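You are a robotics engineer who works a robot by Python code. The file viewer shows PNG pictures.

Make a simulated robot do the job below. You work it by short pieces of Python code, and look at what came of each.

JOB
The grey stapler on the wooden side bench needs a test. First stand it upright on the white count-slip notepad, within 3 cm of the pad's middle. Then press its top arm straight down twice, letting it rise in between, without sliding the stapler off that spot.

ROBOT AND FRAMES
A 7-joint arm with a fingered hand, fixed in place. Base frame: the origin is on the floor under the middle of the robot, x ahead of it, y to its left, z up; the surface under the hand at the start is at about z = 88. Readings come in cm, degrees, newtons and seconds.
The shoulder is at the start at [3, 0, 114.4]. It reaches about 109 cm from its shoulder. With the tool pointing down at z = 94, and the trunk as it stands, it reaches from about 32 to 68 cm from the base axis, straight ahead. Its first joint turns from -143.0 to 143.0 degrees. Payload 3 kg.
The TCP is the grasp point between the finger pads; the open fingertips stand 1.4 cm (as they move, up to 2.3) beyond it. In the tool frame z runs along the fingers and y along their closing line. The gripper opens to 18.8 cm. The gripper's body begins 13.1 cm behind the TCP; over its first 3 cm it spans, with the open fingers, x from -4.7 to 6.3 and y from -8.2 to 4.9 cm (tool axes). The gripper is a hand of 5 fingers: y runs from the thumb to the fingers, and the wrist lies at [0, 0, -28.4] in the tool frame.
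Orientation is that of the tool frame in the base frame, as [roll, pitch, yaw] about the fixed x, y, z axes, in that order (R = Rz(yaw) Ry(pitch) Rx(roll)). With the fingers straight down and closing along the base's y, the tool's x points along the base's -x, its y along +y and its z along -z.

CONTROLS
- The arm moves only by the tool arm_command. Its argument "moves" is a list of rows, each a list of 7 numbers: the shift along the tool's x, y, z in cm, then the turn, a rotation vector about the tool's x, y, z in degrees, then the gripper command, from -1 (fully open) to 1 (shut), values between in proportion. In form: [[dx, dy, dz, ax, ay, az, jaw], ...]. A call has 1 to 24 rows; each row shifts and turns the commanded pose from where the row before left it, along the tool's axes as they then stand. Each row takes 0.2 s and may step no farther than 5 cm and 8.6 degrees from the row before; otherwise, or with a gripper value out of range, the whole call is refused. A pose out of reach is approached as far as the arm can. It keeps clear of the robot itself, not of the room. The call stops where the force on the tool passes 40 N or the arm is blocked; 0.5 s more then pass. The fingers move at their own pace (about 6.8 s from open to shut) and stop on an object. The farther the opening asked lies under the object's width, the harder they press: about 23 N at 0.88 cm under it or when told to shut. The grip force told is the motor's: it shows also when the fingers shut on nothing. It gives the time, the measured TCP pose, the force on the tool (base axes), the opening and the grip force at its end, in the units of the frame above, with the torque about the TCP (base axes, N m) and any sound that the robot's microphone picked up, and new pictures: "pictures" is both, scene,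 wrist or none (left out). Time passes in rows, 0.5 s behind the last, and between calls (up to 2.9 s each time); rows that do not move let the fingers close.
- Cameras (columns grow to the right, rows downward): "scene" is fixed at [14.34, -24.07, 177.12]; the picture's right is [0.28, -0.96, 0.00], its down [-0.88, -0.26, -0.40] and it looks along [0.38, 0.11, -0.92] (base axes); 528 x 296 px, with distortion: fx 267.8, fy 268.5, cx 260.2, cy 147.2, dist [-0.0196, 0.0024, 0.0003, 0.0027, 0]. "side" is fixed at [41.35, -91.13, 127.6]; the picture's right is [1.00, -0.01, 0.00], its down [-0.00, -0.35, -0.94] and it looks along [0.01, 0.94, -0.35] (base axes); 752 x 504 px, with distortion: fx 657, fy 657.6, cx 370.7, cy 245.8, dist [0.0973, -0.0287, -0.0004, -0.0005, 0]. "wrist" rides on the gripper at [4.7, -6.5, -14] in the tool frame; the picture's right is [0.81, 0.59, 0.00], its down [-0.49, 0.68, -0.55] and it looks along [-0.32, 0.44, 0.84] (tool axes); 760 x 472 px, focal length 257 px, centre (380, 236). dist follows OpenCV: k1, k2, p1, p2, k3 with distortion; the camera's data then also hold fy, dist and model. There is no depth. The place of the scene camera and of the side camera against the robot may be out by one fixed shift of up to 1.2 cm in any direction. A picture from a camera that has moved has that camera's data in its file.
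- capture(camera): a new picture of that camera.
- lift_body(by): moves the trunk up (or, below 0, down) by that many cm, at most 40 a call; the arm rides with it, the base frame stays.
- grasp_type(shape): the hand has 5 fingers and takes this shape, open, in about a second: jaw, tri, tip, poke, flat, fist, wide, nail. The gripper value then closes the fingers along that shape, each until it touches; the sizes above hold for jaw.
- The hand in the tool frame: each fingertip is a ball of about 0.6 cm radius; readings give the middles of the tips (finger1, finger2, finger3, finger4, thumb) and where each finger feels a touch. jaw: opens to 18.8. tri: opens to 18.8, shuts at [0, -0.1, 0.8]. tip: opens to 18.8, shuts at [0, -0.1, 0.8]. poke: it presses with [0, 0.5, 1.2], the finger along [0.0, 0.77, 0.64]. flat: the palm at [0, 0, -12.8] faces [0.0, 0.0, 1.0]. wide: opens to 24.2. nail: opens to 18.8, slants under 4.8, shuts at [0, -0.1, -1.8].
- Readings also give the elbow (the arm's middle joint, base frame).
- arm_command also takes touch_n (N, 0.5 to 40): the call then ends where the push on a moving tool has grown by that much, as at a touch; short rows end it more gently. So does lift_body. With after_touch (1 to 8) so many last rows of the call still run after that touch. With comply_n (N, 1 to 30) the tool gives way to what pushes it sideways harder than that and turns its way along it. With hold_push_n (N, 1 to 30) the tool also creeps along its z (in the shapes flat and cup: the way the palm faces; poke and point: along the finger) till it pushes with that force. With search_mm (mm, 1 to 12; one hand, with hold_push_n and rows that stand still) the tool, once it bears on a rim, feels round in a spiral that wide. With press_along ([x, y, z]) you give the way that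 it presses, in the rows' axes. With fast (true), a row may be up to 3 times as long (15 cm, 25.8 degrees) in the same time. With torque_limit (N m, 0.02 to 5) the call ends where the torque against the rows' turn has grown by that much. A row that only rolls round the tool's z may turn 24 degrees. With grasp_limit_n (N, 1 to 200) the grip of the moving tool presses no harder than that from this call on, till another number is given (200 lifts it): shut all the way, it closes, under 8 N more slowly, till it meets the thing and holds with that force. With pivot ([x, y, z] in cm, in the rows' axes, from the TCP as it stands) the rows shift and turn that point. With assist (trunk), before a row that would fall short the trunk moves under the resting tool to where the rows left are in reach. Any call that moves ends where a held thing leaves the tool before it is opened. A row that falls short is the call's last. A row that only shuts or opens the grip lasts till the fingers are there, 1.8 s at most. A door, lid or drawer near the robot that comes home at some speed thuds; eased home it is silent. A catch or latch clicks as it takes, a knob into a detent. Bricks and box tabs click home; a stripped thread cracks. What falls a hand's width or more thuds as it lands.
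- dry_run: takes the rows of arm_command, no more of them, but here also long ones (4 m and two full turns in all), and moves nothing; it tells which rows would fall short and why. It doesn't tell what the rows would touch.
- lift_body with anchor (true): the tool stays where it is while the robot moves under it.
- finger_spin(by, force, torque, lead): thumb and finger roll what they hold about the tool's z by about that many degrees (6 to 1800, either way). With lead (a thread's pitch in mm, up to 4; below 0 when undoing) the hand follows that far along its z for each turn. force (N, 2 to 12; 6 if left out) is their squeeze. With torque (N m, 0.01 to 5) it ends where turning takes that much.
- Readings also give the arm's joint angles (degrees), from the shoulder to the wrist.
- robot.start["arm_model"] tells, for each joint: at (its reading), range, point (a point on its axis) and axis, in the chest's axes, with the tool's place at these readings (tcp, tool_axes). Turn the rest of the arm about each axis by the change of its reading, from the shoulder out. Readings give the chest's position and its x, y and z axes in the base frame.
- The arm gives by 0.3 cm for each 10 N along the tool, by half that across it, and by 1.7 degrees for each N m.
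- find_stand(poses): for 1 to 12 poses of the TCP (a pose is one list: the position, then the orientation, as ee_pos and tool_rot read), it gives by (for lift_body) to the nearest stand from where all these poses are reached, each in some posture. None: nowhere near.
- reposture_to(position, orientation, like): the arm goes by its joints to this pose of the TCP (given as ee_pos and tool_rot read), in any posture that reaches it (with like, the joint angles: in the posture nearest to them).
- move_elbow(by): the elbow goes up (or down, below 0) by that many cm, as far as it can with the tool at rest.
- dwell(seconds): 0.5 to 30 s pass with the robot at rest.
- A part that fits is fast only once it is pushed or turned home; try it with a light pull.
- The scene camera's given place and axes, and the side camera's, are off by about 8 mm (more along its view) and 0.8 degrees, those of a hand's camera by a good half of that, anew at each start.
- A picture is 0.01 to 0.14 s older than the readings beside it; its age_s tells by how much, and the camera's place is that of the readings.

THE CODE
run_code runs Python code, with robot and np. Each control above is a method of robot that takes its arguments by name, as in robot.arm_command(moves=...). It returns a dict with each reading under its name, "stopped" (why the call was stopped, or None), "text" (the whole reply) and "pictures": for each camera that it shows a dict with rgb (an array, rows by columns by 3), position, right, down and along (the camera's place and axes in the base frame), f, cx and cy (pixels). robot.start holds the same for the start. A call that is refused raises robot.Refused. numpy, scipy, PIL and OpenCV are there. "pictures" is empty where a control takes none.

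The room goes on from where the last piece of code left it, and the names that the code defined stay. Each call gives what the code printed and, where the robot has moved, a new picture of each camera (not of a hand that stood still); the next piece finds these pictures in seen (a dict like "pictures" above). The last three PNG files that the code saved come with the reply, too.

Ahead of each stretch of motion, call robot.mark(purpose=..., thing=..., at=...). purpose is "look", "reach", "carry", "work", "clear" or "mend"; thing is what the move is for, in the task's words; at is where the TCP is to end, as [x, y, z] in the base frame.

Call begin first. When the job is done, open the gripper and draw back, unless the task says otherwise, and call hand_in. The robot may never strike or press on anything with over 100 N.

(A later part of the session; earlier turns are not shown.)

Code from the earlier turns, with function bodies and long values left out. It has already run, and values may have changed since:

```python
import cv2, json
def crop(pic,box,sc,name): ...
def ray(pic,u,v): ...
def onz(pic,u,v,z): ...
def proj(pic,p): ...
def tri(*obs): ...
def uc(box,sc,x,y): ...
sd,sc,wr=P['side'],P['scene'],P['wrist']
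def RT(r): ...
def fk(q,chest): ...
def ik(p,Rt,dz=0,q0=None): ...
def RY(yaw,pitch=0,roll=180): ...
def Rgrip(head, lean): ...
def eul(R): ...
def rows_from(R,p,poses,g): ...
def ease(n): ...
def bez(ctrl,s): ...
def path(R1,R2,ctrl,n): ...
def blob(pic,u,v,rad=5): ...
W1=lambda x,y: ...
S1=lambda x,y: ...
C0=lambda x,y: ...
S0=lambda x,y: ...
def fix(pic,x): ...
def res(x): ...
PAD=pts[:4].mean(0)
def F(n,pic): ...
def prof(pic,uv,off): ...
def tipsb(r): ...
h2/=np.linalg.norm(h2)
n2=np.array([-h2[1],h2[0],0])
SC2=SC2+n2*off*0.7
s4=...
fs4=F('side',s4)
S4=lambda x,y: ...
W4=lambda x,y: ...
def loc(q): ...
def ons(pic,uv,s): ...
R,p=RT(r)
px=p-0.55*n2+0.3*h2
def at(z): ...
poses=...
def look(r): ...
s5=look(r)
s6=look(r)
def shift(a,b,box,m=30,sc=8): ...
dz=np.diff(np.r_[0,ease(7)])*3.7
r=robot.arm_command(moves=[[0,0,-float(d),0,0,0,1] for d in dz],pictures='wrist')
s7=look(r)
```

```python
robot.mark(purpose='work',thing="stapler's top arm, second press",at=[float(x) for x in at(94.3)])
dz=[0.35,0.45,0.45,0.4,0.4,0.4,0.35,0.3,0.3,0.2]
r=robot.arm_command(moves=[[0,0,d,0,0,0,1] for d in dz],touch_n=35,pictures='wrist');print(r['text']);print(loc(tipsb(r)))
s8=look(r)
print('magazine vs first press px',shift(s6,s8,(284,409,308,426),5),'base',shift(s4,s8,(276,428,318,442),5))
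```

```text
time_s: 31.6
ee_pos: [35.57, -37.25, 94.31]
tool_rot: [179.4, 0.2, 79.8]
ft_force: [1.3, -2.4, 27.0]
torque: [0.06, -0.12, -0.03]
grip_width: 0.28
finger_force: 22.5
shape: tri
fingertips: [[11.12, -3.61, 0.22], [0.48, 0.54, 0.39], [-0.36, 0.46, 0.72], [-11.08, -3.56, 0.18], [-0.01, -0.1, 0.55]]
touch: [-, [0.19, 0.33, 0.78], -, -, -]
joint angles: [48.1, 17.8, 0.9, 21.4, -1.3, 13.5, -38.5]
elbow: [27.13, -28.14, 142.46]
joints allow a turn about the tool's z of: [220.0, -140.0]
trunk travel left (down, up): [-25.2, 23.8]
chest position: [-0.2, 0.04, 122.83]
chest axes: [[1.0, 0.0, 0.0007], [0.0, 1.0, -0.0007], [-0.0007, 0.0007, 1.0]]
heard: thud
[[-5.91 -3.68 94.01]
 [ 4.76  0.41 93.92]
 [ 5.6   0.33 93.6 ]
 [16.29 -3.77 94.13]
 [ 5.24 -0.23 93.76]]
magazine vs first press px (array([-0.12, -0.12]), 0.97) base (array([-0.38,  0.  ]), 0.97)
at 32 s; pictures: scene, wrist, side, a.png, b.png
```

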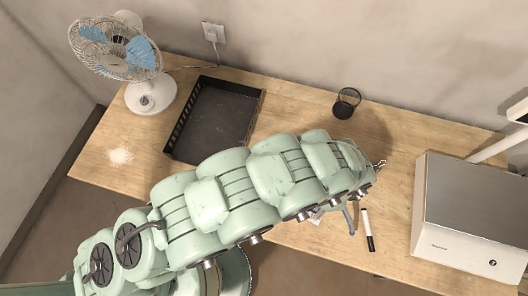

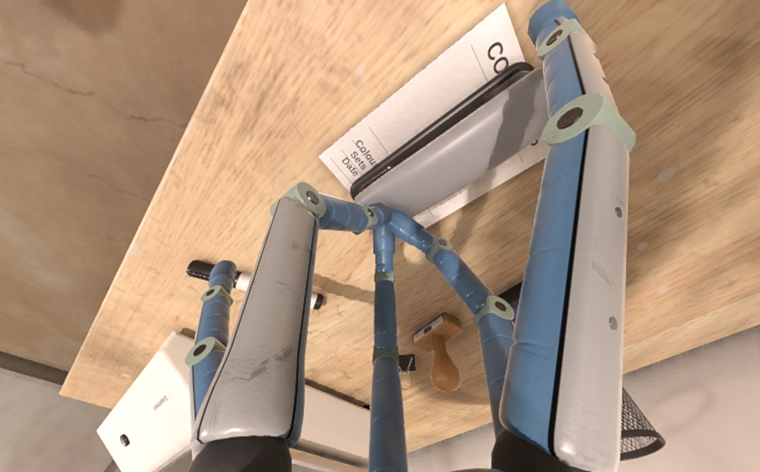

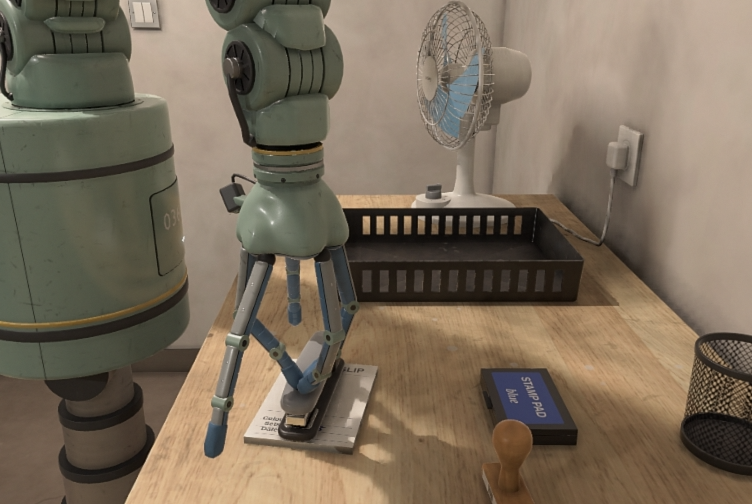

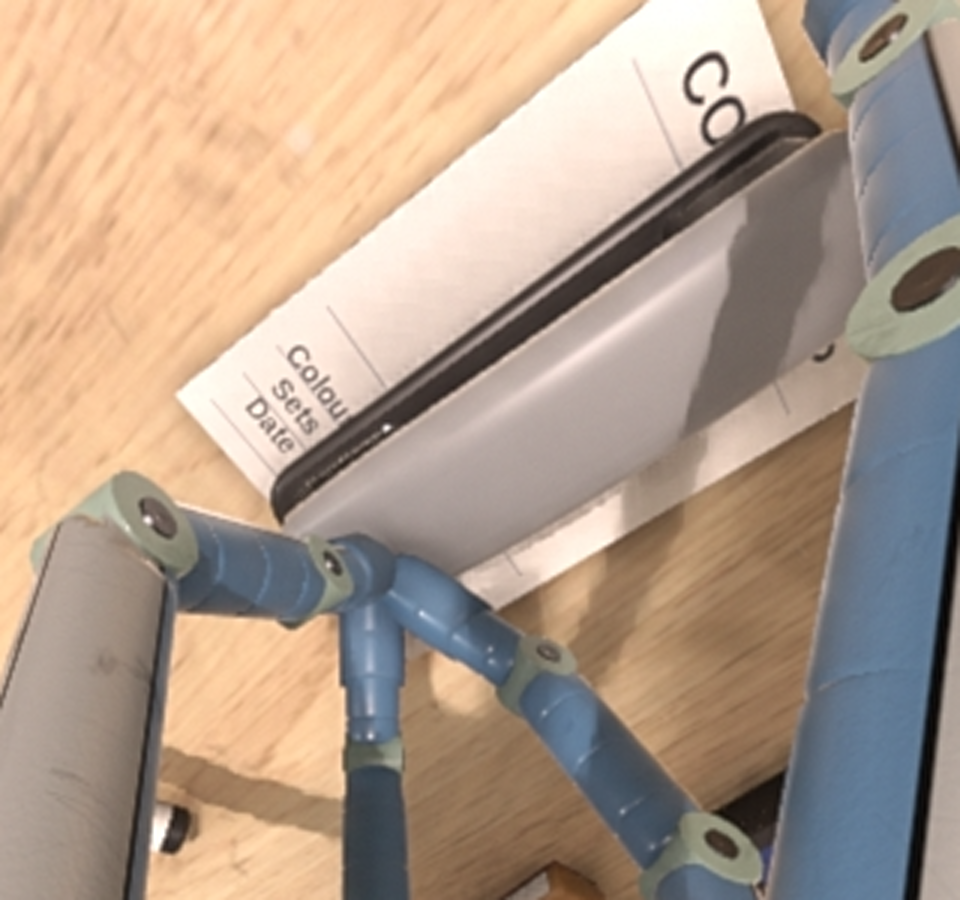

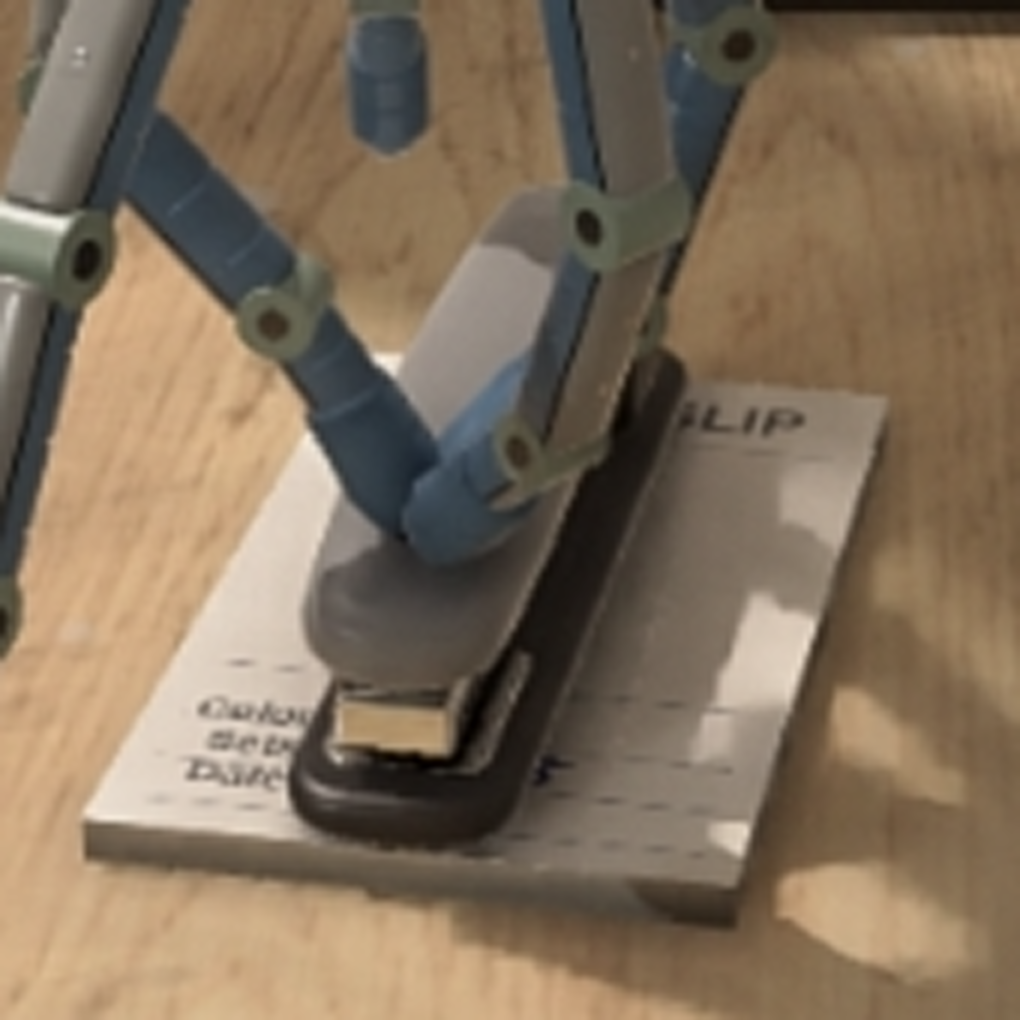

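```python
robot.mark(purpose='clear',thing='grey stapler',at=[float(x) for x in at(111)])
dz=[0.3,0.55,0.7,0.8,0.85,0.9,0.95]+[1.0]*10+[0.9,0.75,0.55,0.35,0.15]
rows=[[0,0,-d,0,0,0,1 if i<7 else -1] for i,d in enumerate(dz)]
d=robot.dry_run(moves=rows);print(d['text'])
if 'every row is in reach' in d['text']:
    r=robot.arm_command(moves=rows+[[0,0,0,0,0,0,-1]],pictures='both');print(r['text'])
    w9=r['pictures']['wrist'];crop(w9,(310,40,490,200),5,'a.png')
    s9=robot.capture(camera='side')['pictures']['side'];crop(s9,(230,300,400,470),6,'b.png')
    print('nose',shift(s4,s9,(282,388,310,408),5),'base',shift(s4,s9,(276,428,318,442),5))
    for n,b in dict(pad=(240,415,272,448),stamppad=(478,365,580,420),stamp=(485,418,540,490),tray=(335,262,500,303),cup=(682,335,740,480),fan=(415,150,500,205)).items(): print(n,shift(sd,s9,b,5))
```

```text
every row is in reach
fingertips at the last pose, as now bent (base frame): [[33.8, -25.4, 110.7], [35.9, -36.6, 110.4], [35.8, -37.3, 110.2], [29.9, -47.2, 110.7], [35.3, -36.9, 110.4]]
time_s: 32.6
ee_pos: [35.41, -36.92, 95.05]
tool_rot: [179.9, 0.1, 80.0]
ft_force: [0.9, -0.5, 3.6]
torque: [0.01, -0.01, 0.0]
grip_width: 0.0
finger_force: 22.9
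shape: tri
fingertips: [[10.24, -3.26, 0.48], [0.39, 0.58, 0.68], [-0.36, 0.43, 0.83], [-10.27, -3.3, 0.63], [0.05, 0.08, 0.48]]
joint angles: [48.0, 17.3, 0.8, 21.5, -1.4, 14.0, -38.3]
elbow: [27.06, -27.67, 143.35]
joints allow a turn about the tool's z of: [220.0, -140.0]
trunk travel left (down, up): [-25.2, 23.8]
chest position: [-0.03, 0.11, 123.0]
chest axes: [[1.0, 0.0, 0.0001], [0.0, 1.0, -0.0002], [-0.0001, 0.0002, 1.0]]
stopped in row 4: the held thing left the tool; the commanded pose is now the measured one
nose (array([ 5.  , -0.88]), 0.71) base (array([-0.25, -0.12]), 0.97)
pad (array([-0.12, -0.12]), 0.99)
stamppad (array([-0.12,  0.  ]), 0.91)
stamp (array([0., 0.]), 0.83)
tray (array([0.  , 0.12]), 0.7)
cup (array([0., 0.]), 0.93)
fan (array([0., 0.]), 1.0)
at 33 s; pictures: scene, wrist, side, a.png, b.png
```

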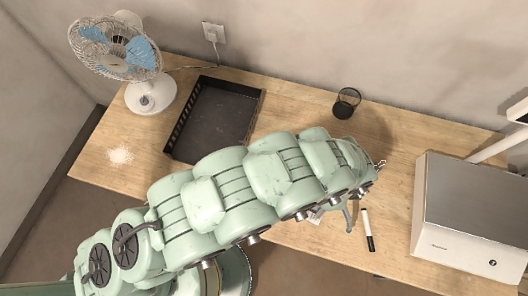

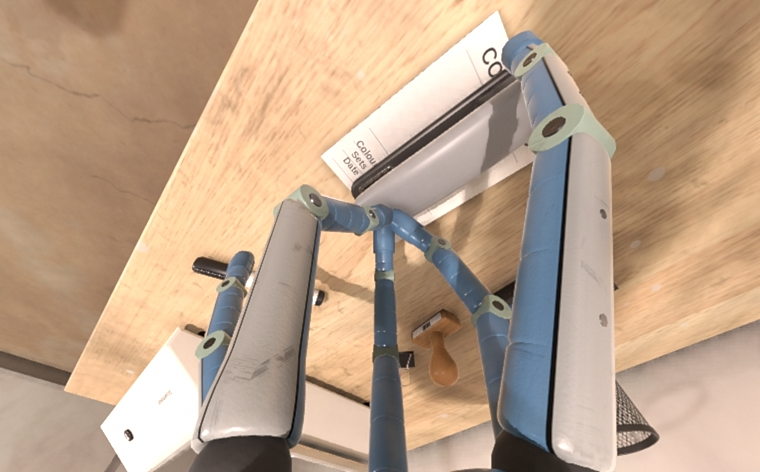

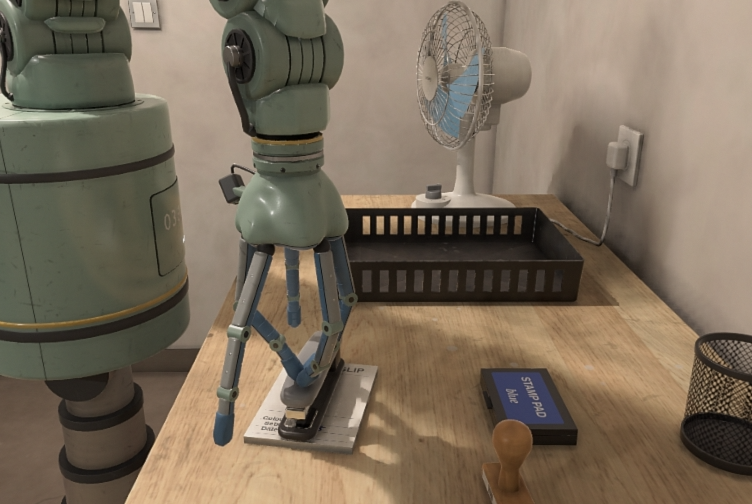

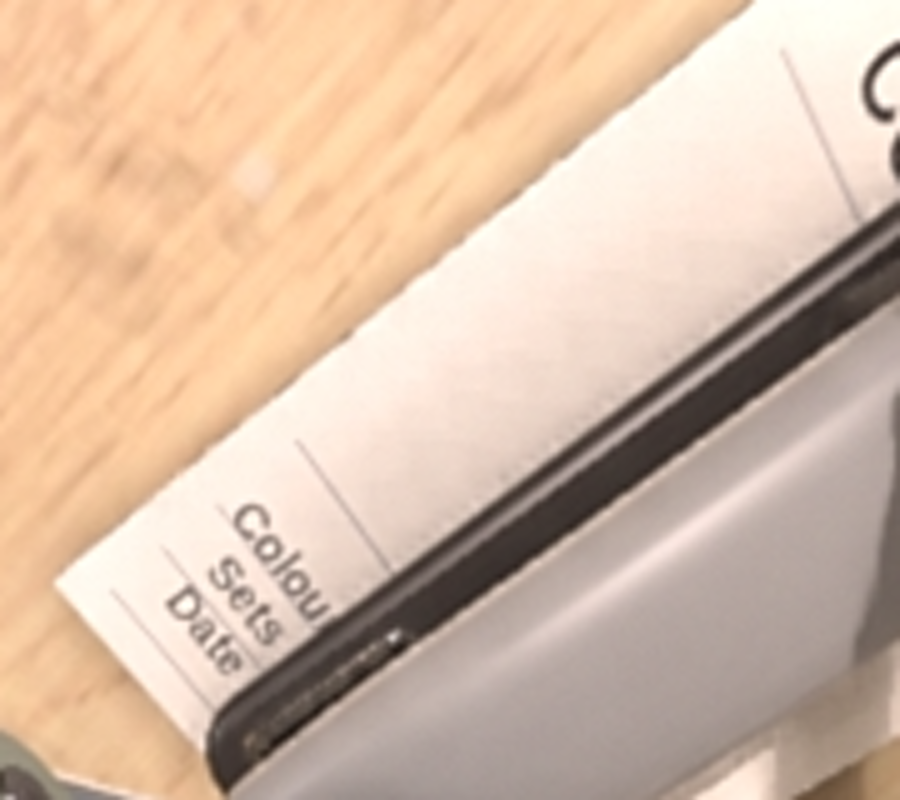

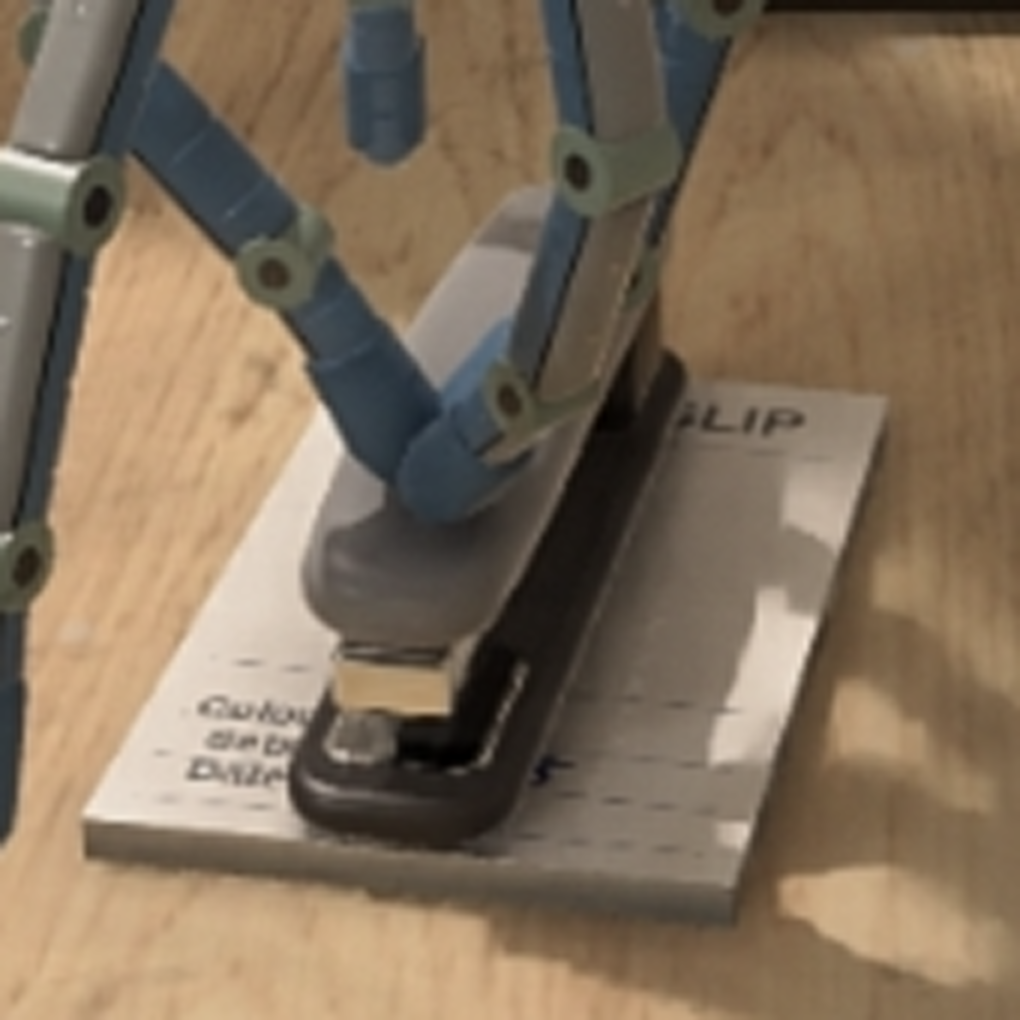

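```python
robot.mark(purpose='clear',thing='grey stapler',at=[float(x) for x in at(111)])
dz=[0.35,0.6,0.75]+[0.8]*16+[0.65,0.45,0.25,0.1]
rows=[[0,0,-d,0,0,0,1 if i<3 else -1] for i,d in enumerate(dz)]
r=robot.arm_command(moves=rows+[[0,0,0,0,0,0,-1]],pictures='both');print(r['text'])
w9=r['pictures']['wrist'];crop(w9,(300,20,480,180),5,'a.png')
s9=robot.capture(camera='side')['pictures']['side'];crop(s9,(230,300,400,470),6,'b.png')
print('nose',shift(s4,s9,(282,388,310,408),5),'base',shift(s4,s9,(276,428,318,442),5))
for n,b in dict(pad=(240,415,272,448),stamppad=(478,365,580,420),stamp=(485,418,540,490),tray=(335,262,500,303),cup=(682,335,740,480),fan=(415,150,500,205)).items(): print(n,shift(sd,s9,b,5))
print('stapler middle to pad middle',np.linalg.norm((SC2-0.2*n2-PAD)[:2]))
```

```text
time_s: 37.6
ee_pos: [35.3, -36.92, 111.0]
tool_rot: [180.0, 0.1, 79.9]
ft_force: [-0.2, -0.4, 0.4]
torque: [0.01, 0.0, 0.0]
grip_width: 18.7
finger_force: 0.2
shape: tri
fingertips: [[13.79, -4.48, -1.77], [5.87, 8.12, 0.79], [-5.89, 8.15, 0.83], [-13.81, -4.48, -1.85], [-0.01, -9.95, 0.71]]
joint angles: [47.3, 12.2, 1.4, 18.8, -2.3, 22.6, -38.0]
elbow: [23.47, -23.84, 153.58]
joints allow a turn about the tool's z of: [220.0, -140.0]
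trunk travel left (down, up): [-25.2, 23.8]
chest position: [-0.01, 0.09, 123.01]
chest axes: [[1.0, 0.0, -0.0001], [0.0, 1.0, 0.0], [0.0001, 0.0, 1.0]]
nose (array([-0.5 , -0.38]), 0.98) base (array([-0.38, -0.25]), 0.98)
pad (array([-0.12, -0.12]), 0.99)
stamppad (array([-0.12,  0.  ]), 0.94)
stamp (array([0.12, 0.12]), 0.83)
tray (array([-0.12,  0.12]), 0.83)
cup (array([0., 0.]), 0.93)
fan (array([0., 0.]), 1.0)
stapler middle to pad middle 0.42993804613587616
at 38 s; pictures: scene, wrist, side, a.png, b.png
```

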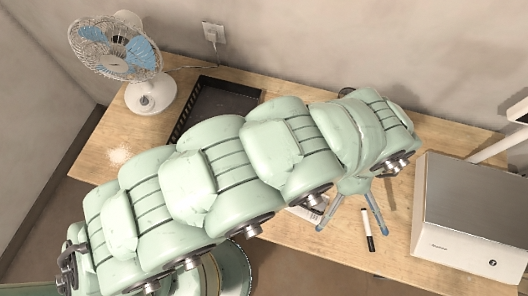

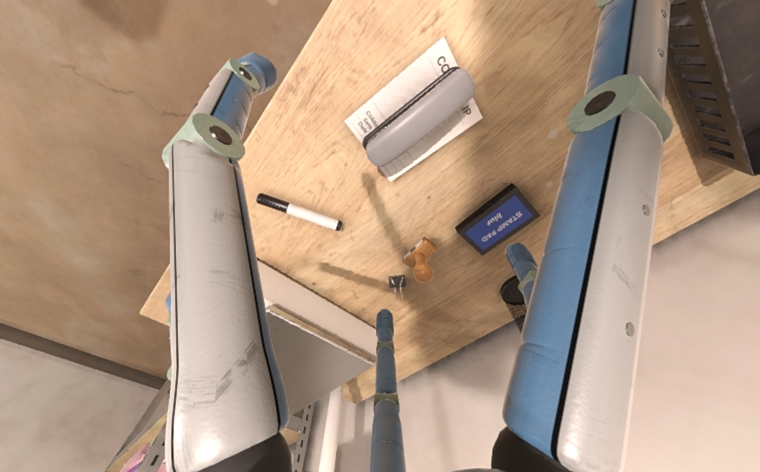

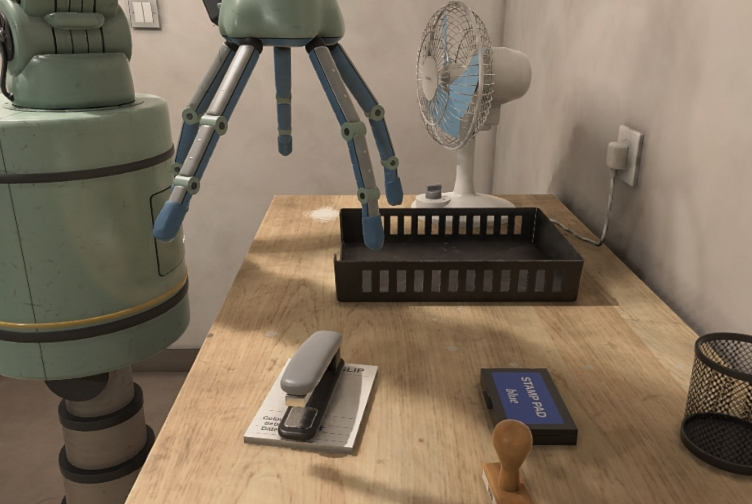

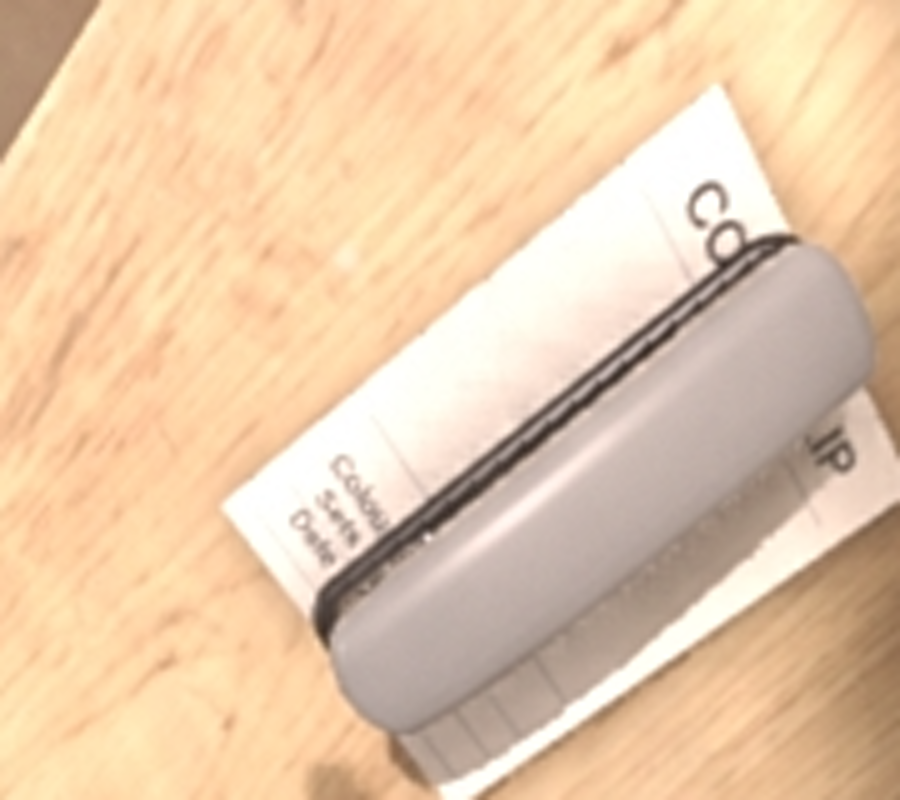

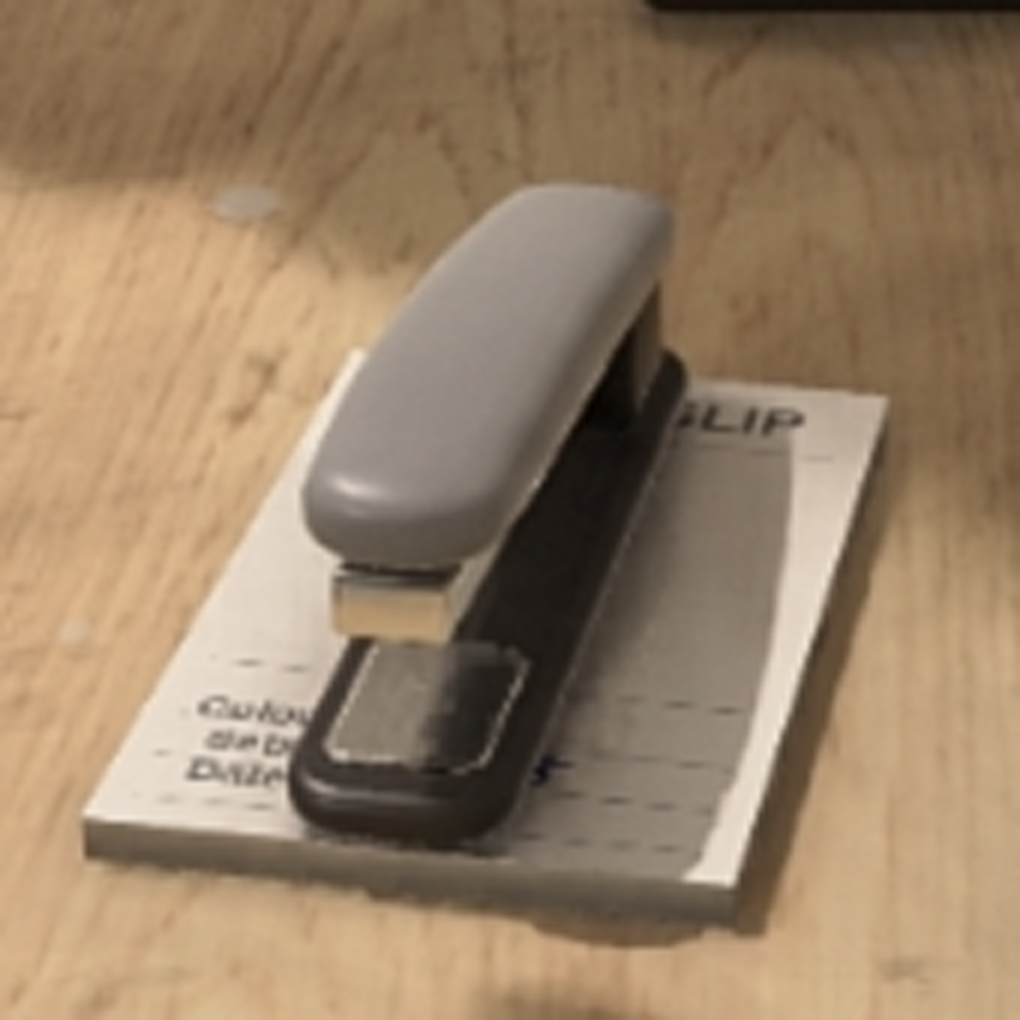

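Request:
hand_in()

```text
Handed in.
```

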